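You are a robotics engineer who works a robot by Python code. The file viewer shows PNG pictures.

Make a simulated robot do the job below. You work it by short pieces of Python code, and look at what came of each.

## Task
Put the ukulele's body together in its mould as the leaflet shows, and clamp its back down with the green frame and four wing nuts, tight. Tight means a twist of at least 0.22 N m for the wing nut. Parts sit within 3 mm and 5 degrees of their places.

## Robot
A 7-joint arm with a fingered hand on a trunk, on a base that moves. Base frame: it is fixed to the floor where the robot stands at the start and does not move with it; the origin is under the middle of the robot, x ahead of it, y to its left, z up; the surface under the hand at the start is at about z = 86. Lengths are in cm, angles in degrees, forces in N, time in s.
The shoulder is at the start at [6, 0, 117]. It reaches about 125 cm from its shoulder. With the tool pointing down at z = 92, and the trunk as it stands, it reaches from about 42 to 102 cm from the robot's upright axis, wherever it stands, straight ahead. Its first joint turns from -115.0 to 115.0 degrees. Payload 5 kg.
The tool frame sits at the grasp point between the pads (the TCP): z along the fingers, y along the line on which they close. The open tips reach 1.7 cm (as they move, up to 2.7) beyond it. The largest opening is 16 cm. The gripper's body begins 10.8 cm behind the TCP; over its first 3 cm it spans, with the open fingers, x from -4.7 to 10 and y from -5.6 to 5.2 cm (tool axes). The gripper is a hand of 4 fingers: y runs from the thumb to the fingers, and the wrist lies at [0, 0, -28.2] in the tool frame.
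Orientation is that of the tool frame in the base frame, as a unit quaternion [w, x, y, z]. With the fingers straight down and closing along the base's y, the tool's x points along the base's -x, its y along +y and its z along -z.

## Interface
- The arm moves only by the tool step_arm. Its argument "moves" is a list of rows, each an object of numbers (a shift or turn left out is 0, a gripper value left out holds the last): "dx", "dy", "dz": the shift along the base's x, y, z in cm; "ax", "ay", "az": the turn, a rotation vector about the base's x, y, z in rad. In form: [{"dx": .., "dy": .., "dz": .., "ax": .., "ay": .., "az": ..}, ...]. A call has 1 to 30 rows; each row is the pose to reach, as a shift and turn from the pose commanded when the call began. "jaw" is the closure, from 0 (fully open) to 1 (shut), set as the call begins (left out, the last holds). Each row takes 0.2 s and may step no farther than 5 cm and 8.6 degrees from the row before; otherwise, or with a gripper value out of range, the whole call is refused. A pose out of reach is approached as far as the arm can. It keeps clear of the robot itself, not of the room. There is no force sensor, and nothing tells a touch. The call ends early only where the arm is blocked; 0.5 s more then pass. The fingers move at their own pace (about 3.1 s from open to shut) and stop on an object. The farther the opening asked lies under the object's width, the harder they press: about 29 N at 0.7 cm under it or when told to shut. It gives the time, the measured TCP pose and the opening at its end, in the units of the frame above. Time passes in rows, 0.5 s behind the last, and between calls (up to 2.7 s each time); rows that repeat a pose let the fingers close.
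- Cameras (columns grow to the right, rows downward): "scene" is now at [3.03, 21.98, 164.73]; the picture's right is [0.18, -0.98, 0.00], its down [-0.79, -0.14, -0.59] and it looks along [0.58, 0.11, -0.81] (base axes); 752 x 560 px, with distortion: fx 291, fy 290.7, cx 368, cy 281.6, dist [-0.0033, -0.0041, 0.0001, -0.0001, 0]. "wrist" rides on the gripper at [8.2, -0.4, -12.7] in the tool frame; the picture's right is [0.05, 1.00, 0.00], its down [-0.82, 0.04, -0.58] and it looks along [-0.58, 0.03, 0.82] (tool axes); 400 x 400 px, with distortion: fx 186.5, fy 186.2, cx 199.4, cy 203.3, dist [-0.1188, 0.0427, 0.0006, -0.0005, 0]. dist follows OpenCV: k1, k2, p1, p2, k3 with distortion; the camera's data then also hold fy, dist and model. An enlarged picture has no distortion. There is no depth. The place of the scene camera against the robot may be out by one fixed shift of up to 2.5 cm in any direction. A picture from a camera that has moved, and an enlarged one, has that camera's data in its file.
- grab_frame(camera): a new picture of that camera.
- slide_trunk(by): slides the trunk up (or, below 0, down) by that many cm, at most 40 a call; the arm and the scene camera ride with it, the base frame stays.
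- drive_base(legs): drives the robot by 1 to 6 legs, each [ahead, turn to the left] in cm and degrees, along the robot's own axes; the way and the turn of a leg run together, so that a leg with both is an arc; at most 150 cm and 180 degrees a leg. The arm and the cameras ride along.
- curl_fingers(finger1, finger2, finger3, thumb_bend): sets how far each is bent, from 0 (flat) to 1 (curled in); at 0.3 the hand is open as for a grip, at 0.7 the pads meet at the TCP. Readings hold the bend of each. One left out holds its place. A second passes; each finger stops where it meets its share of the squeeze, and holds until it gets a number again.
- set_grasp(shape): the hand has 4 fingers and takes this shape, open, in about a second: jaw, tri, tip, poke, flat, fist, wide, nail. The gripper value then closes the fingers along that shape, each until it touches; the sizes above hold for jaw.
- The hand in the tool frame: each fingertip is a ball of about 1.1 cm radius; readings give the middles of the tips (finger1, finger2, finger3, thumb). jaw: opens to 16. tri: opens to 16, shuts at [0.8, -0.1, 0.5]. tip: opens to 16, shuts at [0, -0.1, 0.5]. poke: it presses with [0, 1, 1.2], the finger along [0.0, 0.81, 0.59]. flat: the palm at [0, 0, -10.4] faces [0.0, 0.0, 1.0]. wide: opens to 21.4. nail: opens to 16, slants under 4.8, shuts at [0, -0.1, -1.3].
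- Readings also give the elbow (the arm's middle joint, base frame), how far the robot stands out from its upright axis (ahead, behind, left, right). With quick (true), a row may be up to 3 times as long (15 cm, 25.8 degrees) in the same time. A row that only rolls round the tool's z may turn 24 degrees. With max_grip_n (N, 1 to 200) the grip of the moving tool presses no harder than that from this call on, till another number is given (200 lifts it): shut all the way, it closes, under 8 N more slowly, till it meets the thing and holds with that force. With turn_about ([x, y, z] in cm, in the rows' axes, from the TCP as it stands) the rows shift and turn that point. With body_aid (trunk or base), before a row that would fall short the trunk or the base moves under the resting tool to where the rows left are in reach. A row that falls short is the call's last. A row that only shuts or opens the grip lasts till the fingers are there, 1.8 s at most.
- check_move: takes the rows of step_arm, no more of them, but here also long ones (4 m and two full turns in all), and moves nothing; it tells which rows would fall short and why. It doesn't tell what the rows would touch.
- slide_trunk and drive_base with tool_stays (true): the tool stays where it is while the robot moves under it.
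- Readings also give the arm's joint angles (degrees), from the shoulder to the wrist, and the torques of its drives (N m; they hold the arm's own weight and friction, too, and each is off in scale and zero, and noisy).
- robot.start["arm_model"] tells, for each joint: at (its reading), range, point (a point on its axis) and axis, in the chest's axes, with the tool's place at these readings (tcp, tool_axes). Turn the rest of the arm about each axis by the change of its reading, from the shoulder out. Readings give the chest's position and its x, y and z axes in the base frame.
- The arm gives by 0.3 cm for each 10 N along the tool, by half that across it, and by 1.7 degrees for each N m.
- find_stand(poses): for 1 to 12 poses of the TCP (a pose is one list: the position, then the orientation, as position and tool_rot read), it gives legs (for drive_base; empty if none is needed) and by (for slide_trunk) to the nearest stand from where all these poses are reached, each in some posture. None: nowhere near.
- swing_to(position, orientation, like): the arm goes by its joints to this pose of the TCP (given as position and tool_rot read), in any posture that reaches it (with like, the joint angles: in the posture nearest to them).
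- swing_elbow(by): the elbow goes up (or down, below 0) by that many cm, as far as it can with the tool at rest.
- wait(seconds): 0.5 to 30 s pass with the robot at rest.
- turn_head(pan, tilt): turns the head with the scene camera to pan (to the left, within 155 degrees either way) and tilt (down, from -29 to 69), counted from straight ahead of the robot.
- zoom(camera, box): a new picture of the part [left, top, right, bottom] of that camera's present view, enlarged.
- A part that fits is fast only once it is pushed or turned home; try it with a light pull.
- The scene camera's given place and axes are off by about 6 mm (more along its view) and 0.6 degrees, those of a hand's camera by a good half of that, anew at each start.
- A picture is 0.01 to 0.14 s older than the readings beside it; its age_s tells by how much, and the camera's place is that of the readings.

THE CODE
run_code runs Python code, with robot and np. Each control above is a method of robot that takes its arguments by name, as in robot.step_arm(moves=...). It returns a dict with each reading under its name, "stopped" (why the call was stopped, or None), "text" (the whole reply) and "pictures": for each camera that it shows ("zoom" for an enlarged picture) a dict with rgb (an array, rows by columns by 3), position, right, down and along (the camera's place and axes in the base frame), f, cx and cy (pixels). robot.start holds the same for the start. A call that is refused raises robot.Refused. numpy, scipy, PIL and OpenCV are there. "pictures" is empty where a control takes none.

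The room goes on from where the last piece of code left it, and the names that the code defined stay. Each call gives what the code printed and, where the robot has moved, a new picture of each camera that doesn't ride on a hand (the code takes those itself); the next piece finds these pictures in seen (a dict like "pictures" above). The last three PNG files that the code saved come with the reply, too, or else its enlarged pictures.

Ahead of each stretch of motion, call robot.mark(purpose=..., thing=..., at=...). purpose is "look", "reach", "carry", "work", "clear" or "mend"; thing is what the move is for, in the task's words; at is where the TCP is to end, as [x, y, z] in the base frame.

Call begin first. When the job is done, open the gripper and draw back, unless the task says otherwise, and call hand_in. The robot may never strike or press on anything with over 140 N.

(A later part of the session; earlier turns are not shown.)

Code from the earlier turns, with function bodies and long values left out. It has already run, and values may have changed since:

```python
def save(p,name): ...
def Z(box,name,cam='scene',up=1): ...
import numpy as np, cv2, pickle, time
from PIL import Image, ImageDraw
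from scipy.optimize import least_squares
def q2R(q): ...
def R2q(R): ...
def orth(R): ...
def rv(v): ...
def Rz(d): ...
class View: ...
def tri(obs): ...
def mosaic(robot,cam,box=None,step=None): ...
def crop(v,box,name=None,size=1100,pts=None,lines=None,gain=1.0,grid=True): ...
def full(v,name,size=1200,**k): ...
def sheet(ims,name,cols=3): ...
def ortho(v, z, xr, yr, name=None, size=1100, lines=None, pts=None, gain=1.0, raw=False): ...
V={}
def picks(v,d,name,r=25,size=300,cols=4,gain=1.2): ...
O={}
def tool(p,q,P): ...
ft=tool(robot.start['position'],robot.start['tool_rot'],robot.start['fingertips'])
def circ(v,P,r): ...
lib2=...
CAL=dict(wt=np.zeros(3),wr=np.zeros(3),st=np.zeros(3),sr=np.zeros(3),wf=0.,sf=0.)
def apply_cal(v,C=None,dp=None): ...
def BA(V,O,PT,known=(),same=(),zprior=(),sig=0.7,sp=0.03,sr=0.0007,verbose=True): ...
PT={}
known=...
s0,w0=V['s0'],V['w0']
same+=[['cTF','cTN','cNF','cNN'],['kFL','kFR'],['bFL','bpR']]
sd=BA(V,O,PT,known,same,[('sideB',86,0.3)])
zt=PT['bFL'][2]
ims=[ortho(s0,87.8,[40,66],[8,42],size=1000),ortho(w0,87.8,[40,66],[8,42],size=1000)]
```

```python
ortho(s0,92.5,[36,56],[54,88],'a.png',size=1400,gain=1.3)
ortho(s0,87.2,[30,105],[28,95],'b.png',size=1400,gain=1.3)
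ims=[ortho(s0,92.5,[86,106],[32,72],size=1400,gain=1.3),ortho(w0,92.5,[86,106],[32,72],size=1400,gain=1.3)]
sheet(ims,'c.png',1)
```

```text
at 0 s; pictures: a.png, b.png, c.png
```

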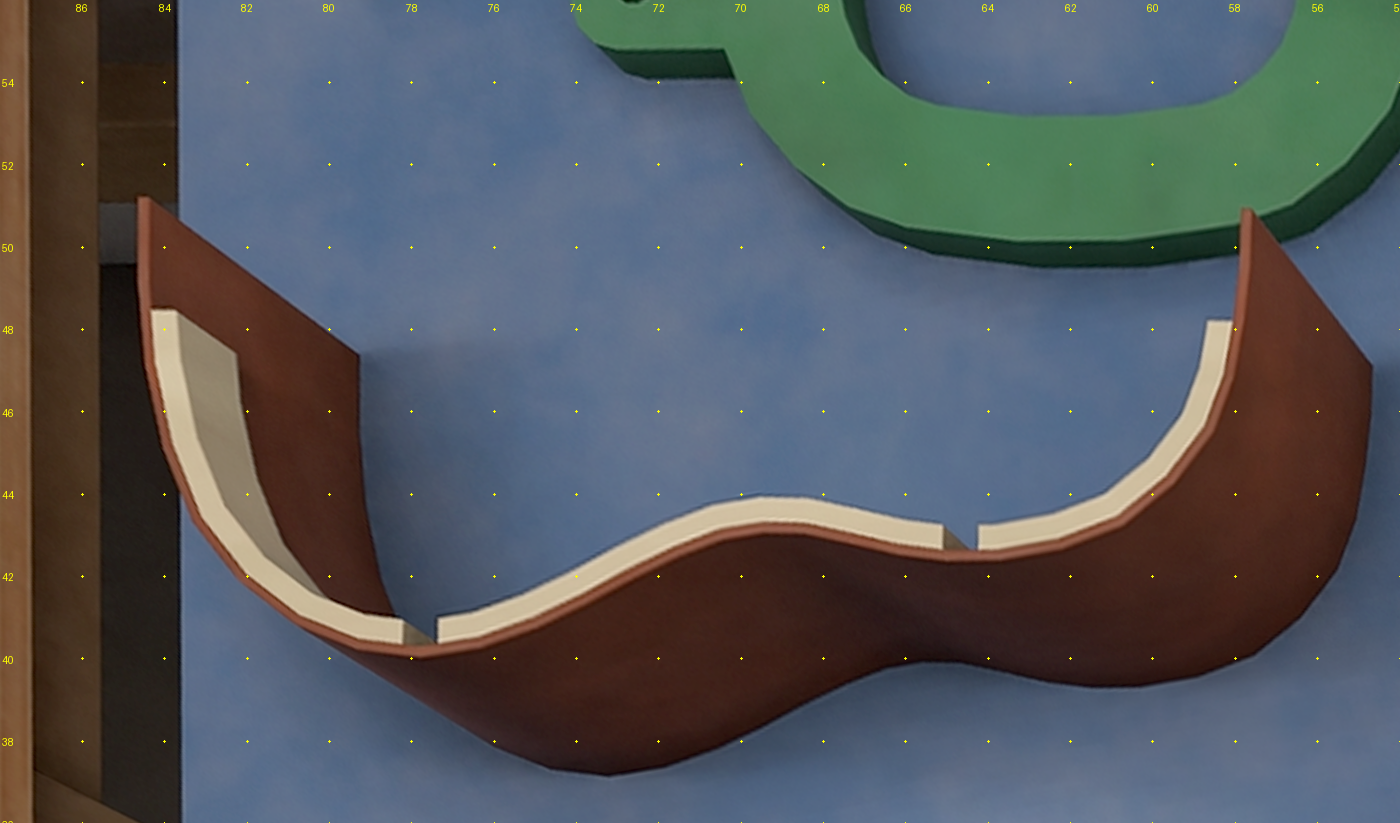

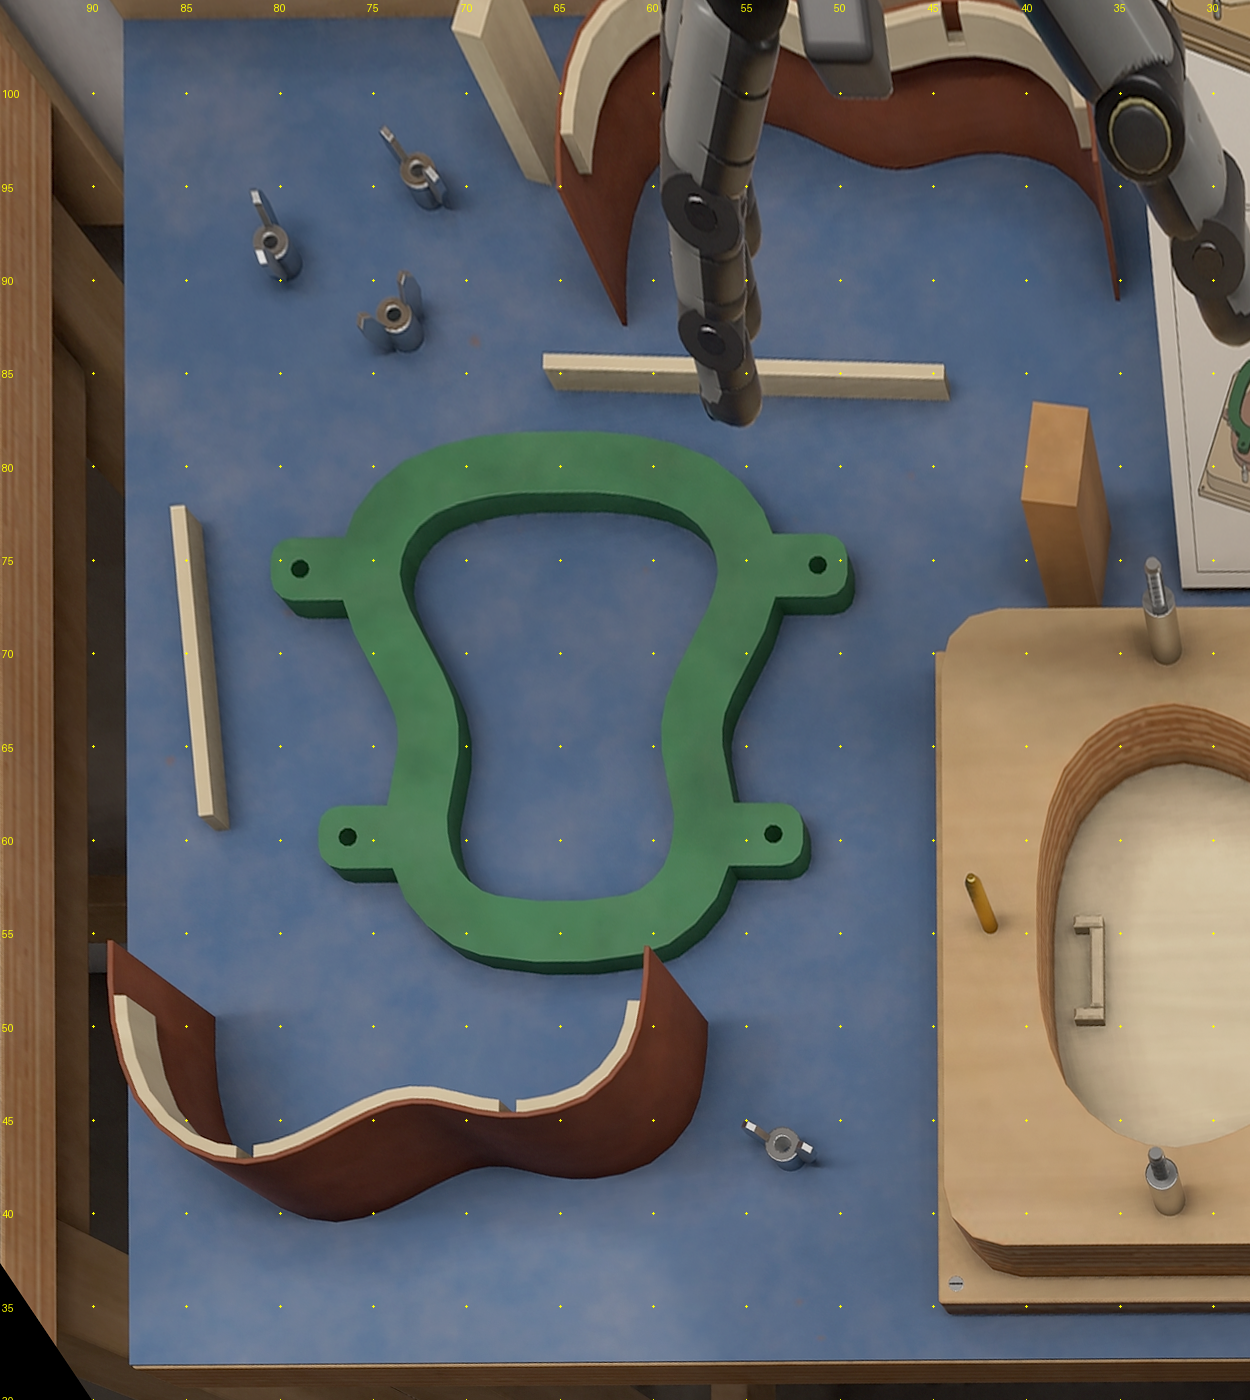

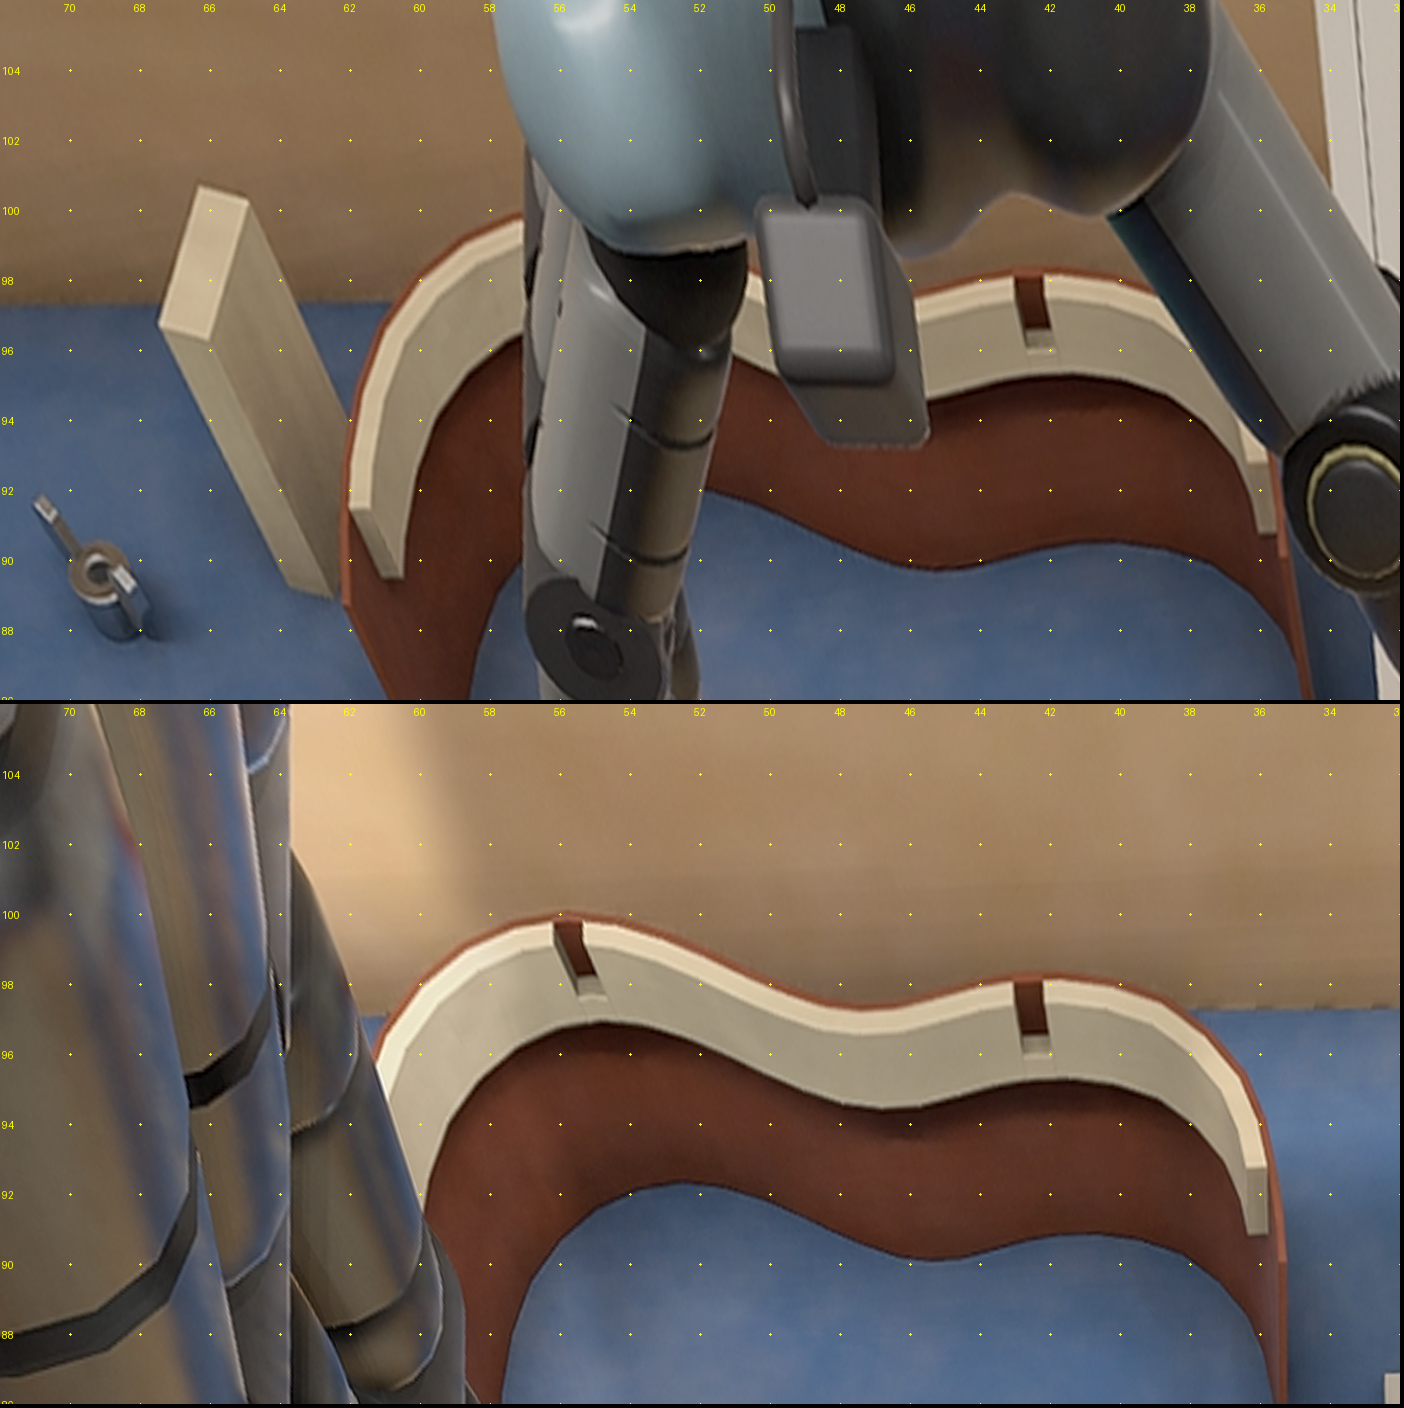

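```python
crop(s0,[1800,650,2400,1400],'a.png',size=1300,gain=1.4)
Z([150,330,650,560],'b.png',up=1.8)
im=np.array(Image.open('b.png')); Image.fromarray((255*(im/255.)**0.55).astype(np.uint8)).save('b.png')
ims=[crop(w0,[0,380,300,880],size=1000,gain=1.4),ortho(s0,86.25,[30,75],[-25,5],size=1000,gain=1.4)]
sheet(ims,'c.png',2)
```

```text
at 0 s; pictures: a.png, b.png, c.png
```

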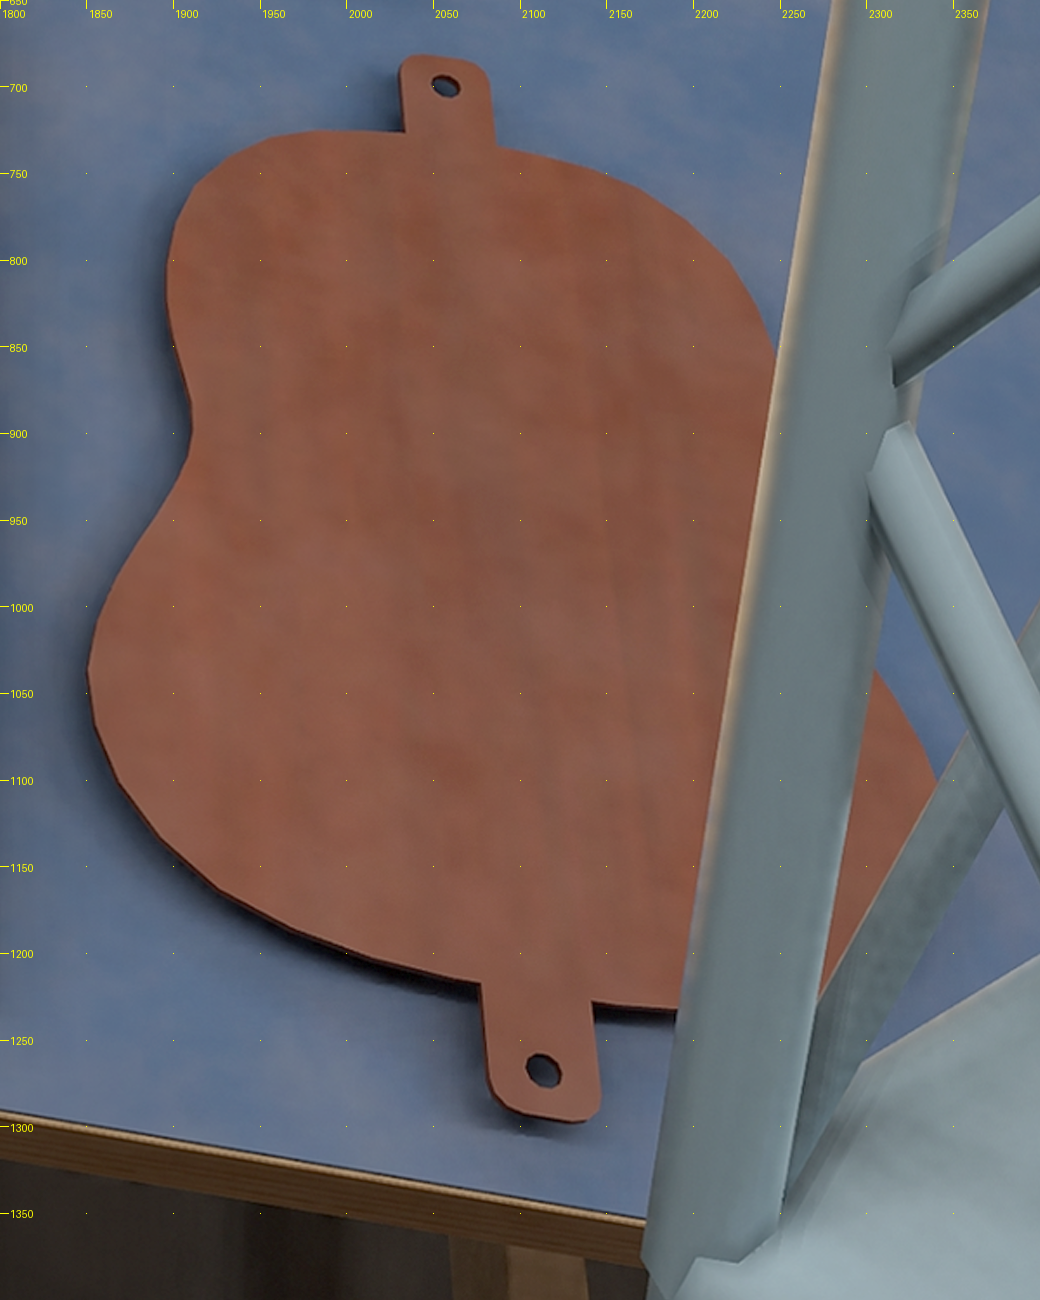

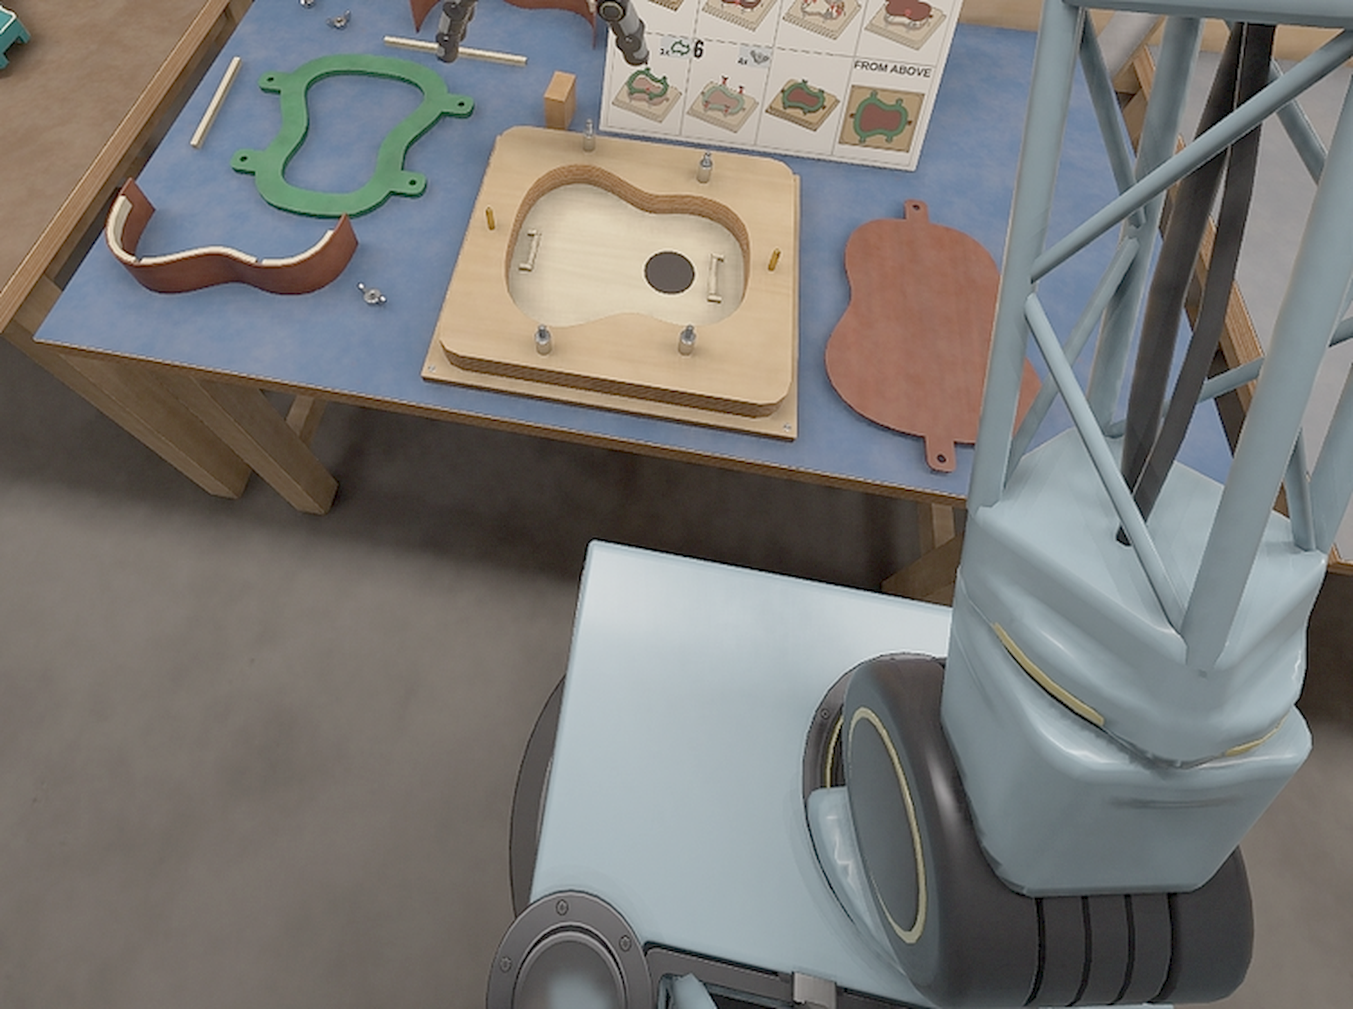

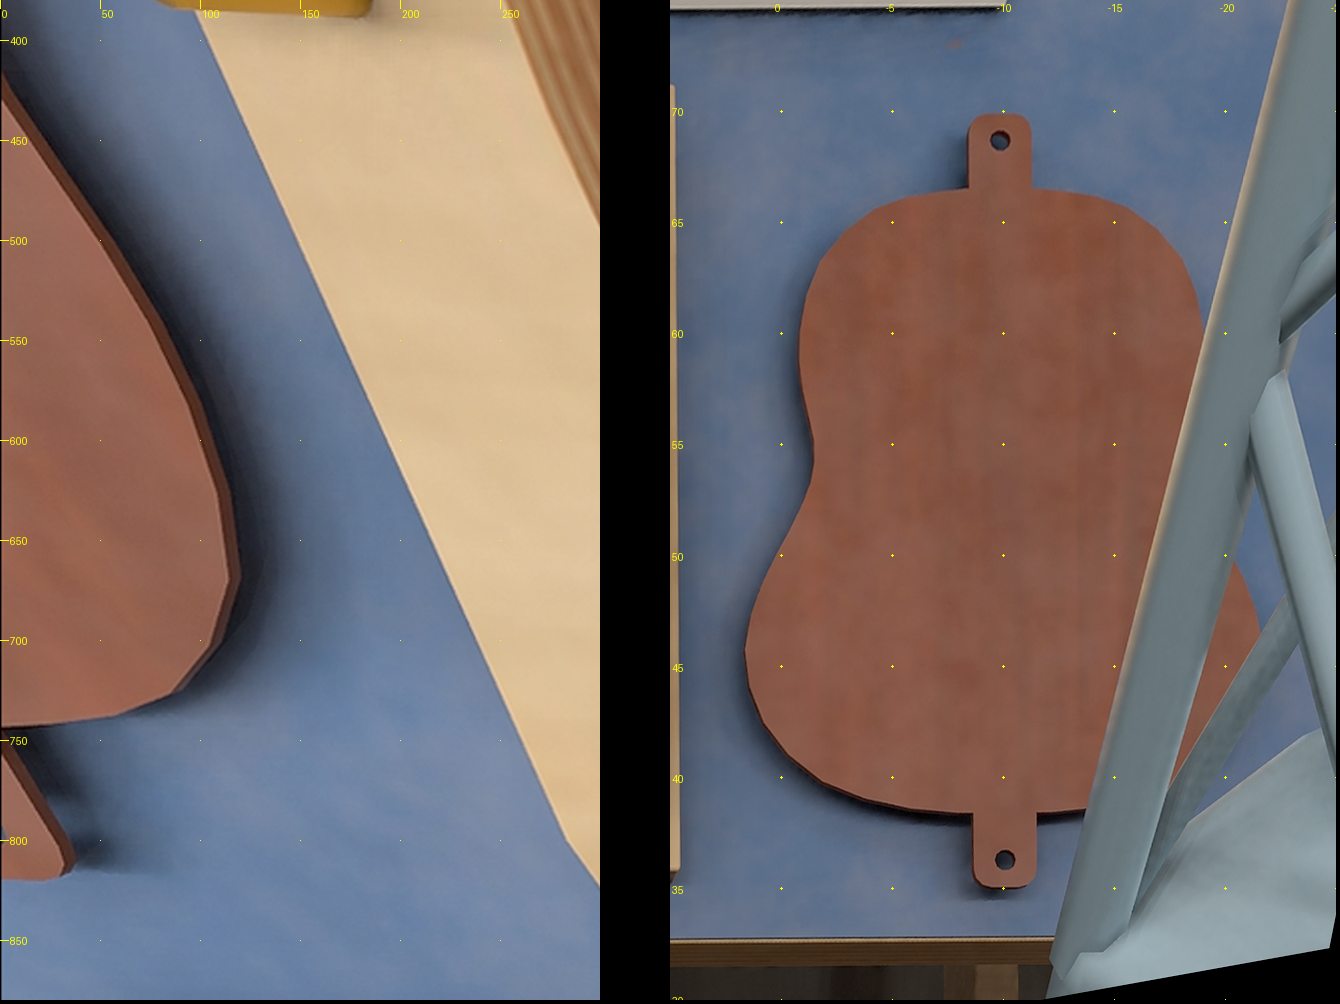

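```python
R0=np.array([[-1,0,0],[0,1,0],[0,0,-1.]])
def RT(yaw): return Rz(yaw)@R0
poses=[[43.5,69.3,91.5]+R2q(RT(-90)),[97.2,47.5,91.5]+R2q(RT(90)),[98.4,66,92]+R2q(RT(-15)),[92,80.5,87]+R2q(RT(0)),[96,72.6,87]+R2q(RT(0)),[38.6,31.7,98]+R2q(RT(0)),[41.1,17.3,98]+R2q(RT(0)),[53,-9.4,87.5]+R2q(RT(0)),[43.8,53.1,87]+R2q(RT(0)),[69.5,84.7,87]+R2q(RT(0))]
print(robot.find_stand(poses=poses)['text'])
AM=robot.start['arm_model']
def fk(q):
    R=np.eye(3); t=np.zeros(3); pts=[]
    for i in range(7):
        a=np.array(AM['axis'][i]); a/=np.linalg.norm(a); p=np.array(AM['point'][i]); pts.append(R@p+t)
        Ri=rv(a*np.radians(q[i]-AM['at'][i])); t=t+R@(p-Ri@p); R=R@Ri
    return R@np.array(AM['tcp'])+t, R@np.array(AM['tool_axes']).T, np.array(pts)
print(fk(AM['at'])[:2]); print(fk([0,0,0,0,0,0,0]))
for d in [36,38,40,42,44]:
    for z in [87,98]:
        print(d,z,robot.check_move(moves=[dict(dx=d-61.06,dy=-35.69,dz=z-113.43)])['text'][:230])
# floor obstacles
sc=robot.start['pictures']['scene']; sv=apply_cal(View(sc['rgb'],sc['position'],[sc['right'],sc['down'],sc['along']],sc['f'],sc['cx'],sc['cy'],'scene'))
ortho(sv,0,[-60,110],[-70,170],'a.png',gain=1.8,size=1400)
```

```text
legs: [[0.0, 63.4], [50.31, 0.0], [0.0, -33.4]]
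by: 40.0
(array([61.07, 35.64, -3.53]), array([[-1.   , -0.   , -0.   ],
       [-0.   ,  1.   ,  0.001],
       [ 0.   ,  0.001, -1.   ]]))
(array([  5.976,  -0.055, 124.187]), array([[ 0., -1., -0.],
       [ 1.,  0., -0.],
       [ 0., -0.,  1.]]), array([[  5.99 ,  -0.02 ,  -9.99 ],
       [  5.99 ,  -0.02 ,   0.01 ],
       [  5.991,  -0.031,  14.988],
       [ 10.306,  -0.036,  49.932],
       [  5.985,  -0.036,  64.678],
       [  5.988,  -0.04 ,  96.017],
       [  5.988,  -0.046, 103.017]]))
36 87 would fall short: row 1 (row 1: joint 4 at its end (1 is at the shoulder); short by 10.1 cm and 0.0 degrees; the last pose is in reach with the trunk moved by 20.0 cm; with body_aid the robot looks for a place from which the rows 
36 98 would fall short: row 1 (row 1: joint 4 at its end (1 is at the shoulder); short by 6.6 cm and 0.0 degrees; the last pose is in reach with the trunk moved by -15.0 cm; with body_aid the robot looks for a place from which the rows 
38 87 would fall short: row 1 (row 1: joint 4 at its end (1 is at the shoulder); short by 7.0 cm and 0.0 degrees; the last pose is in reach with the trunk moved by 15.0 cm; with body_aid the robot looks for a place from which the rows a
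38 98 would fall short: row 1 (row 1: joint 4 at its end (1 is at the shoulder); short by 4.1 cm and 0.0 degrees; the last pose is in reach with the trunk moved by -10.0 cm; with body_aid the robot looks for a place from which the rows 
40 87 would fall short: row 1 (row 1: joint 4 at its end (1 is at the shoulder); short by 3.8 cm and 0.0 degrees; the last pose is in reach with the trunk moved by 10.0 cm; with body_aid the robot looks for a place from which the rows a
40 98 would fall short: row 1 (row 1: joint 4 at its end (1 is at the shoulder); short by 1.0 cm and 0.0 degrees; the last pose is in reach with the trunk moved by -5.0 cm; with body_aid the robot looks for a place from which the rows a
42 87 every row is in reach
fingertips at the last pose, as now bent (base frame): [[39.0, 9.0, 86.3], [42.0, 9.0, 86.3], [45.0, 9.0, 86.3], [42.0, -9.2, 86.6]]
42 98 every row is in reach
fingertips at the last pose, as now bent (base frame): [[39.0, 9.0, 97.3], [42.0, 9.0, 97.3], [45.0, 9.0, 97.3], [42.0, -9.2, 97.6]]
44 87 every row is in reach
fingertips at the last pose, as now bent (base frame): [[41.0, 9.0, 86.3], [44.0, 9.0, 86.3], [47.0, 9.0, 86.3], [44.0, -9.2, 86.6]]
44 98 every row is in reach
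fingertips at the last pose, as now bent (base frame): [[41.0, 9.0, 97.3], [44.0, 9.0, 97.3], [47.0, 9.0, 97.3], [44.0, -9.2, 97.6]]
at 0 s; pictures: scene, a.png
```

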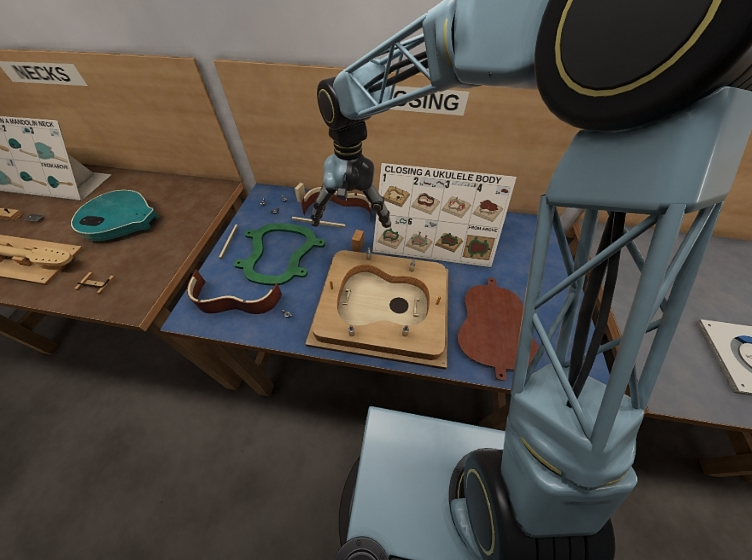

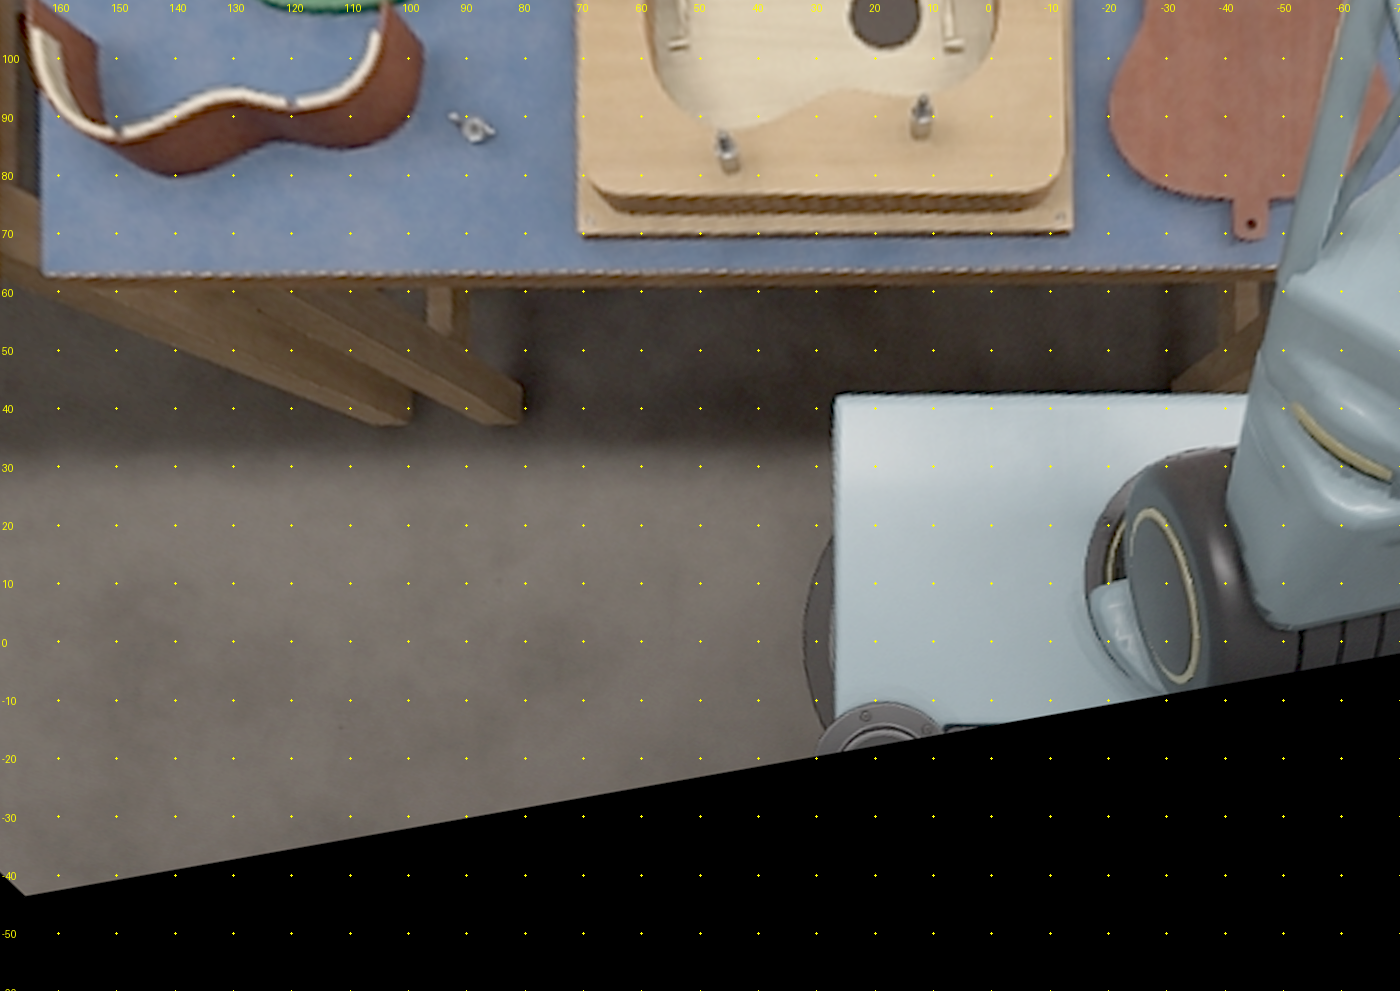

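```python
robot.mark(purpose='look',thing='floor on the way to the stand',at=[61.06,35.69,113.43])
r=robot.turn_head(pan=100,tilt=65); print(r['text'])
sc=r['pictures']['scene']; sv=apply_cal(View(sc['rgb'],sc['position'],[sc['right'],sc['down'],sc['along']],sc['f'],sc['cx'],sc['cy'],'scene'))
ortho(sv,0,[-120,80],[-70,170],'a.png',gain=1.5,size=1000)
```

```text
t: 2.0
position: [61.06, 35.69, 113.43]
tool_rot: [0.0, 0.0, 1.0, -0.001]
finger_gap: 15.99
shape: jaw
bend: [0.3, 0.3, 0.3, 0.3]
fingertips: [[2.99, 9.03, 0.7], [0.04, 8.98, 0.74], [-3.09, 8.98, 0.66], [-0.04, -9.13, 0.39]]
joint angles: [-11.4, 25.5, 28.3, 97.1, -13.5, 60.8, -45.9]
joint torques: [-1.39, -32.17, 4.5, -14.38, 0.08, 0.22, 0.1]
elbow: [29.98, 7.11, 160.43]
trunk travel left (down, up): [-52.5, 46.5]
robot x, y, heading: [0.14, 0.19, 0.1]
stands out: [67.7, 31.0, 50.3, 35.0]
chest position: [-0.02, 0.07, 117.03]
chest axes: [[1.0, 0.0, -0.0001], [0.0, 1.0, -0.0002], [0.0001, 0.0002, 1.0]]
head pan, tilt: [100.0, 65.1]
Traceback (most recent call last):
  File "code14", line 3, in <module>
    sc=r['pictures']['scene']; sv=apply_cal(View(sc['rgb'],sc['position'],[sc['right'],sc['down'],sc['along']],sc['f'],sc['cx'],sc['cy'],'scene'))
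       ~~~~~~~~~~~~~^^^^^^^^^
KeyError: 'scene'
at 2 s; pictures: scene
```

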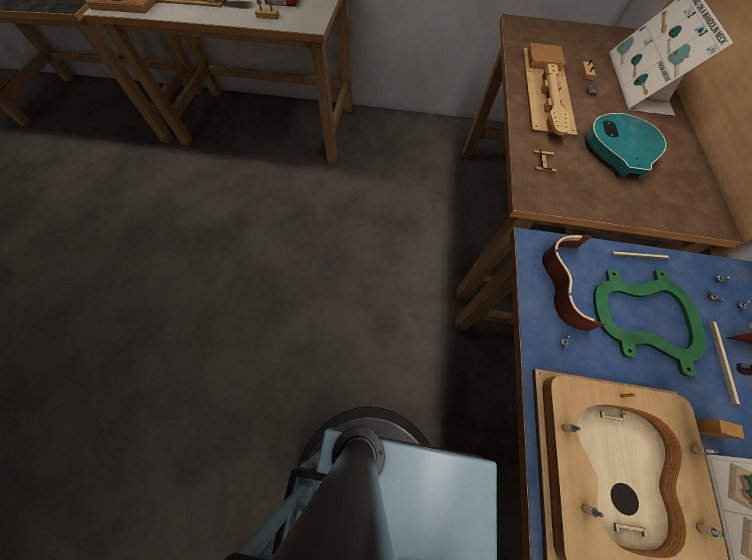

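```python
robot.mark(purpose='reach',thing='near side of the body',at=[61,87.7,113.4])
r=robot.drive_base(legs=[[0,90],[52,0],[0,-90]]); print(r['text'])
r=robot.turn_head(pan=-15,tilt=53); print(r['text'])
S=r
```

```text
t: 12.9
position: [65.26, 86.15, 113.45]
tool_rot: [0.0, 0.017, 1.0, 0.0]
finger_gap: 15.99
shape: jaw
bend: [0.3, 0.3, 0.3, 0.3]
fingertips: [[3.0, 9.06, 0.66], [0.05, 8.96, 0.68], [-2.97, 9.02, 0.59], [-0.04, -9.13, 0.39]]
joint angles: [-11.5, 25.5, 28.3, 97.1, -13.5, 60.8, -46.0]
joint torques: [-1.16, -31.45, 4.6, -13.84, -0.05, 0.02, 0.23]
elbow: [33.44, 58.49, 160.15]
trunk travel left (down, up): [-52.5, 46.5]
robot x, y, heading: [3.37, 52.39, -2.2]
stands out: [67.7, 31.0, 50.4, 35.0]
chest position: [3.16, 52.5, 116.85]
chest axes: [[0.9994, -0.0336, 0.0], [0.0336, 0.9994, -0.0003], [0.0, 0.0003, 1.0]]
head pan, tilt: [100.0, 65.1]
t: 15.3
position: [65.24, 86.19, 113.45]
tool_rot: [0.0, 0.016, 1.0, 0.0]
finger_gap: 15.99
shape: jaw
bend: [0.3, 0.3, 0.3, 0.3]
fingertips: [[3.0, 9.06, 0.66], [0.05, 8.96, 0.68], [-2.97, 9.02, 0.59], [-0.04, -9.13, 0.39]]
joint angles: [-11.5, 25.5, 28.3, 97.1, -13.5, 60.8, -45.9]
joint torques: [-1.24, -31.41, 5.23, -13.17, 0.03, 0.1, 0.26]
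elbow: [33.21, 58.49, 160.39]
trunk travel left (down, up): [-52.5, 46.5]
robot x, y, heading: [3.37, 52.39, -2.2]
stands out: [67.7, 31.0, 46.0, 35.0]
chest position: [3.16, 52.49, 116.85]
chest axes: [[0.9995, -0.0326, -0.0001], [0.0326, 0.9995, -0.0002], [0.0001, 0.0002, 1.0]]
head pan, tilt: [-15.1, 52.9]
at 15 s; pictures: scene
```

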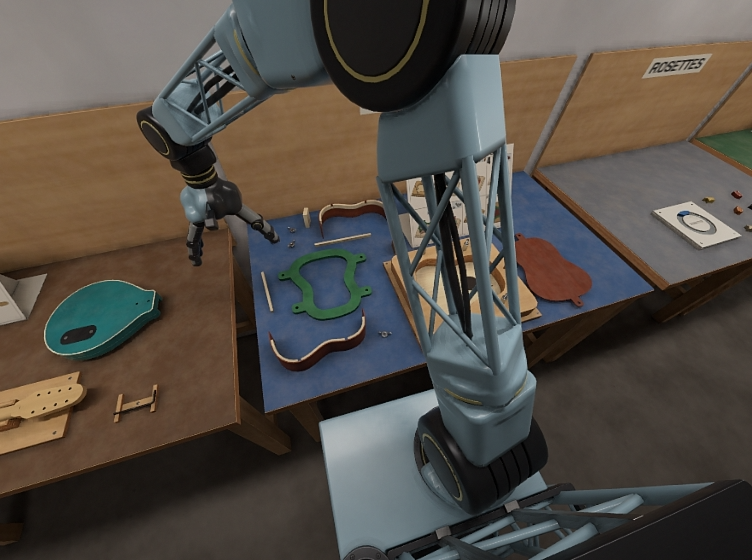

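```python
def snap(name,cam,box=None,step=None):
    v=mosaic(robot,cam,box,step); v.tp=np.array(S['position'],float); v.tq=np.array(S['tool_rot'],float); v.S={k:S[k] for k in S if k not in('pictures','text')}
    apply_cal(v); V[name]=v; return v
w1=snap('w1','wrist',[0,0,400,300])
robot.mark(purpose='reach',thing='near side of the body',at=[62.2,86.3,113.4])
S=robot.drive_base(legs=[[-3,0]]); print(S['text'])
s2=snap('s2','scene',[250,185,600,380]); w2=snap('w2','wrist',[0,0,400,300])
full(s2,'a.png',1600); full(w2,'b.png',1400)
```

```text
t: 16.2
position: [62.45, 86.17, 113.39]
tool_rot: [-0.001, 0.017, 1.0, 0.0]
finger_gap: 15.99
shape: jaw
bend: [0.3, 0.3, 0.3, 0.3]
fingertips: [[3.0, 9.06, 0.66], [0.05, 8.96, 0.68], [-2.97, 9.02, 0.59], [-0.04, -9.13, 0.39]]
joint angles: [-11.5, 25.5, 28.3, 97.1, -13.5, 60.8, -45.9]
joint torques: [-0.65, -33.83, 6.31, -15.82, 0.18, 0.12, 0.02]
elbow: [30.2, 58.64, 160.53]
trunk travel left (down, up): [-52.5, 46.5]
robot x, y, heading: [0.29, 52.64, -1.7]
stands out: [67.8, 31.0, 45.9, 35.0]
chest position: [0.14, 52.61, 116.98]
chest axes: [[0.9994, -0.034, -0.001], [0.034, 0.9994, -0.0002], [0.001, 0.0002, 1.0]]
head pan, tilt: [-15.1, 53.0]
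at 16 s; pictures: scene, a.png, b.png
```

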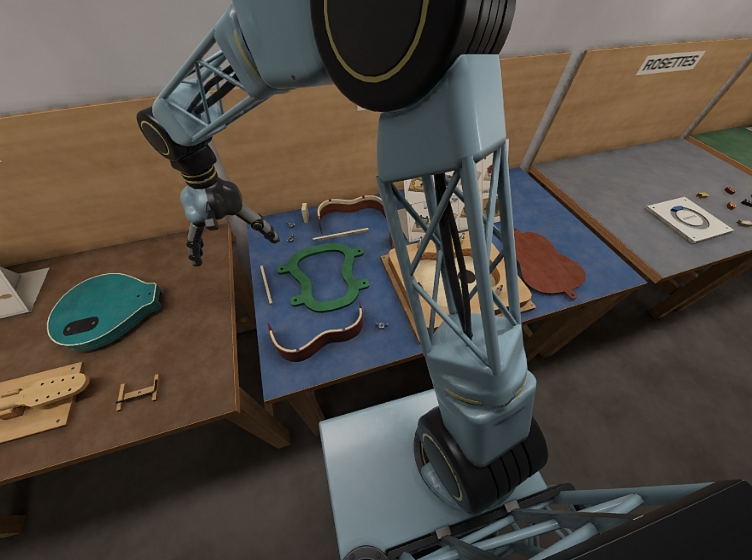

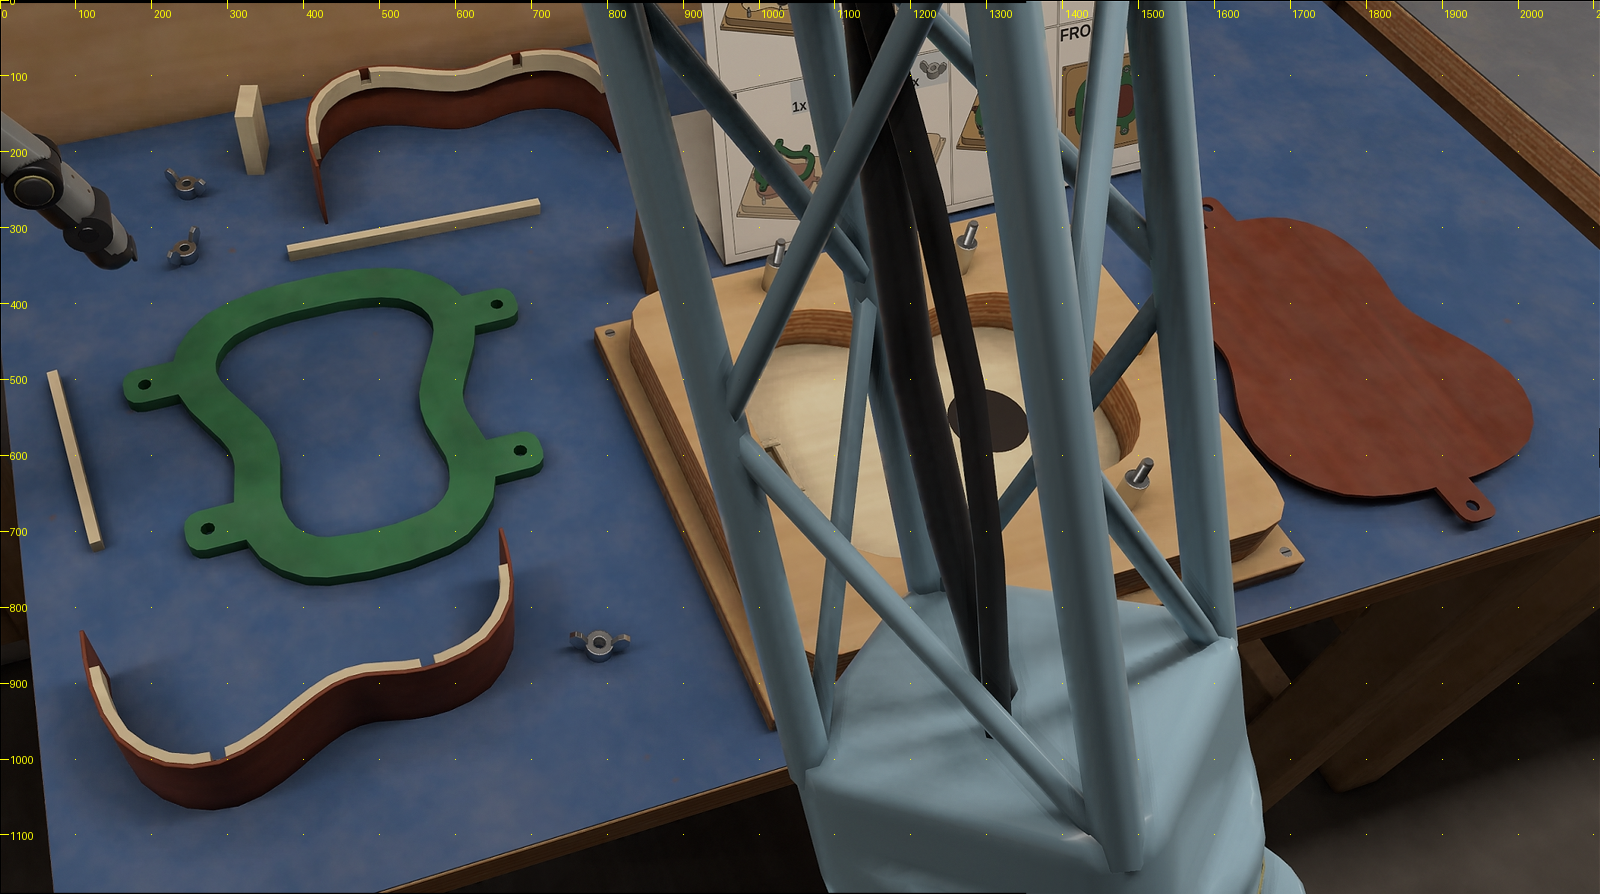

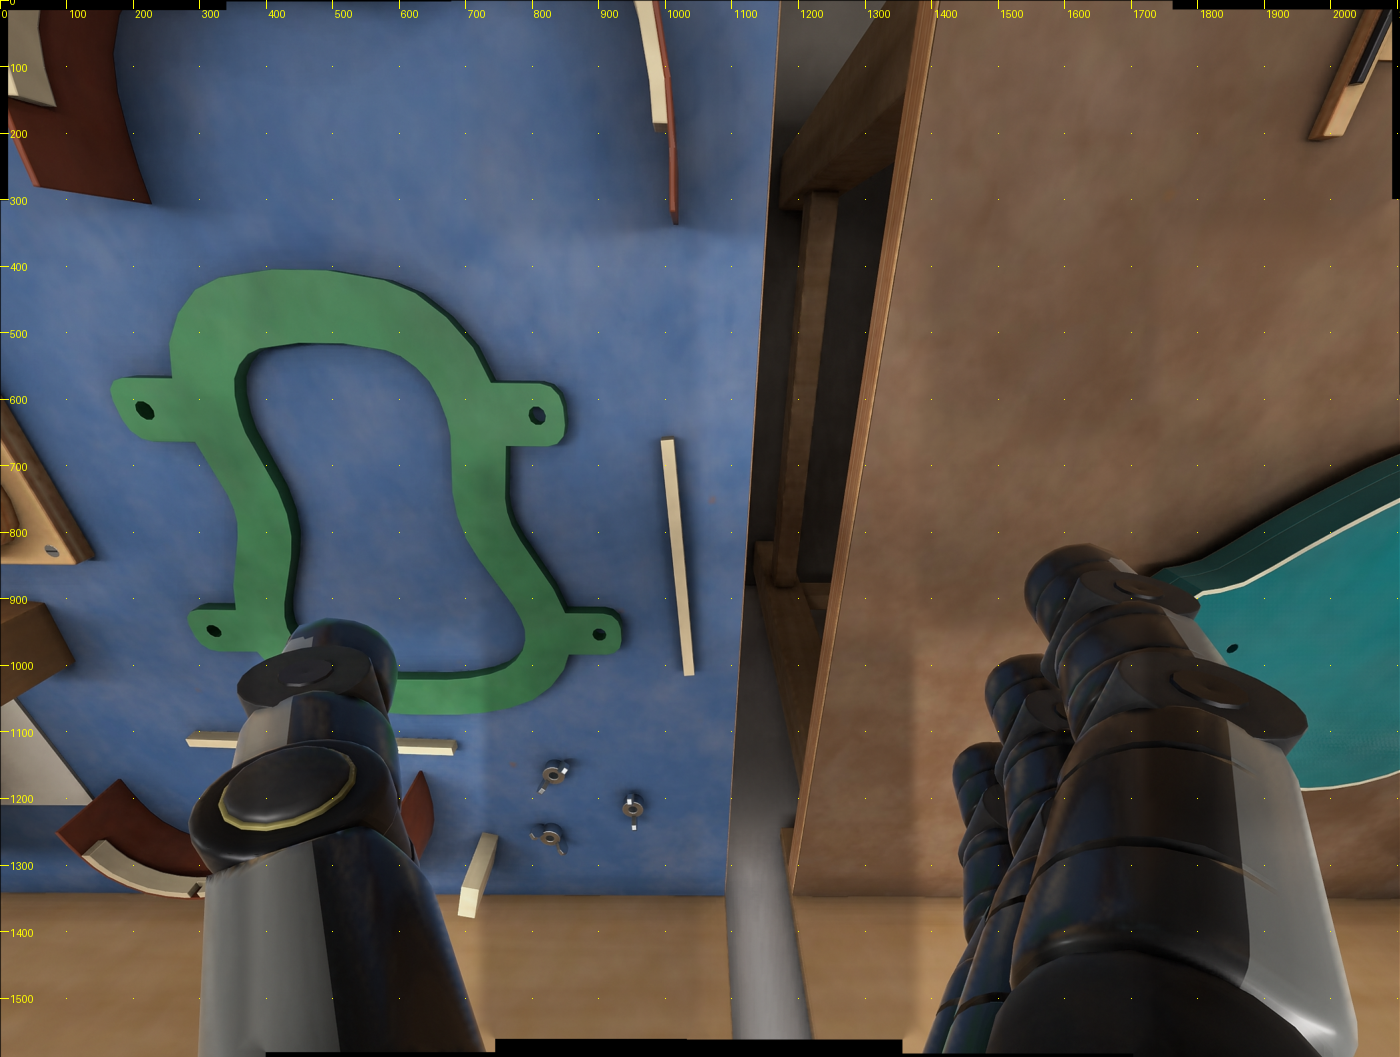

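```python
def guess(v,ks): return {k:tuple(np.round(v.proj(PT[k]),1)) for k in ks}
PT['fD']=s0.onz((599,411),87.2); PT['scFL']=w0.onz((1216,880),87.65)
PT['scNL']=s0.onz((963,1065),87.65); PT['scNR']=s0.onz((1767,1197),87.65)
PT['sideT2']=np.array([51.2,84.48,92.5]); PT['bkN']=s0.onz((2114,1268),87.6); PT['bkF']=s0.onz((2058,700),87.6)
PT['nut1']=s0.onz((755,279),87.15);PT['nut2']=s0.onz((684,229),87.15);PT['nut3']=s0.onz((813,208),87.15)
PT['sb1']=s0.onz((419,556),87.2);PT['sb2']=s0.onz((520,362),87.2); PT['lb1']=s0.onz((857,325),87.2)
PT['tb1']=np.array([96.7,67.45,92.5]);PT['tb3']=np.array([100.25,64.9,92.5]); PT['sNR']=s0.onz(O['s0']['sNR'],96.58); PT['sNL']=s0.onz(O['s0']['sNL'],96.58)
g0=guess(s0,['fD','scNL','scNR','sideT2','bkN','bkF','nut1','nut2','nut3','sb1','sb2','lb1','tb1','tb3'])
g2=guess(s2,['fA','fB','fC','fD','scFL','scNR','sideT','sideT2','bkN','bkF','nut0','nut1','nut3','sb1','sb2','lb1','br','tb1','tb3','sFL','sFR','sNR','base','leaf'])
gw=guess(w2,['fA','fB','fC','fD','scFL','sideT','sideT2','nut1','nut2','nut3','sb1','sb2','lb1','br','tb1','tb3','base','side2B','nb1'])
picks(s0,g0,'a.png',r=20,size=280,cols=5);picks(s2,g2,'b.png',r=20,size=280,cols=5);picks(w2,gw,'c.png',r=20,size=280,cols=5)
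```

```text
at 16 s; pictures: a.png, b.png, c.png
```

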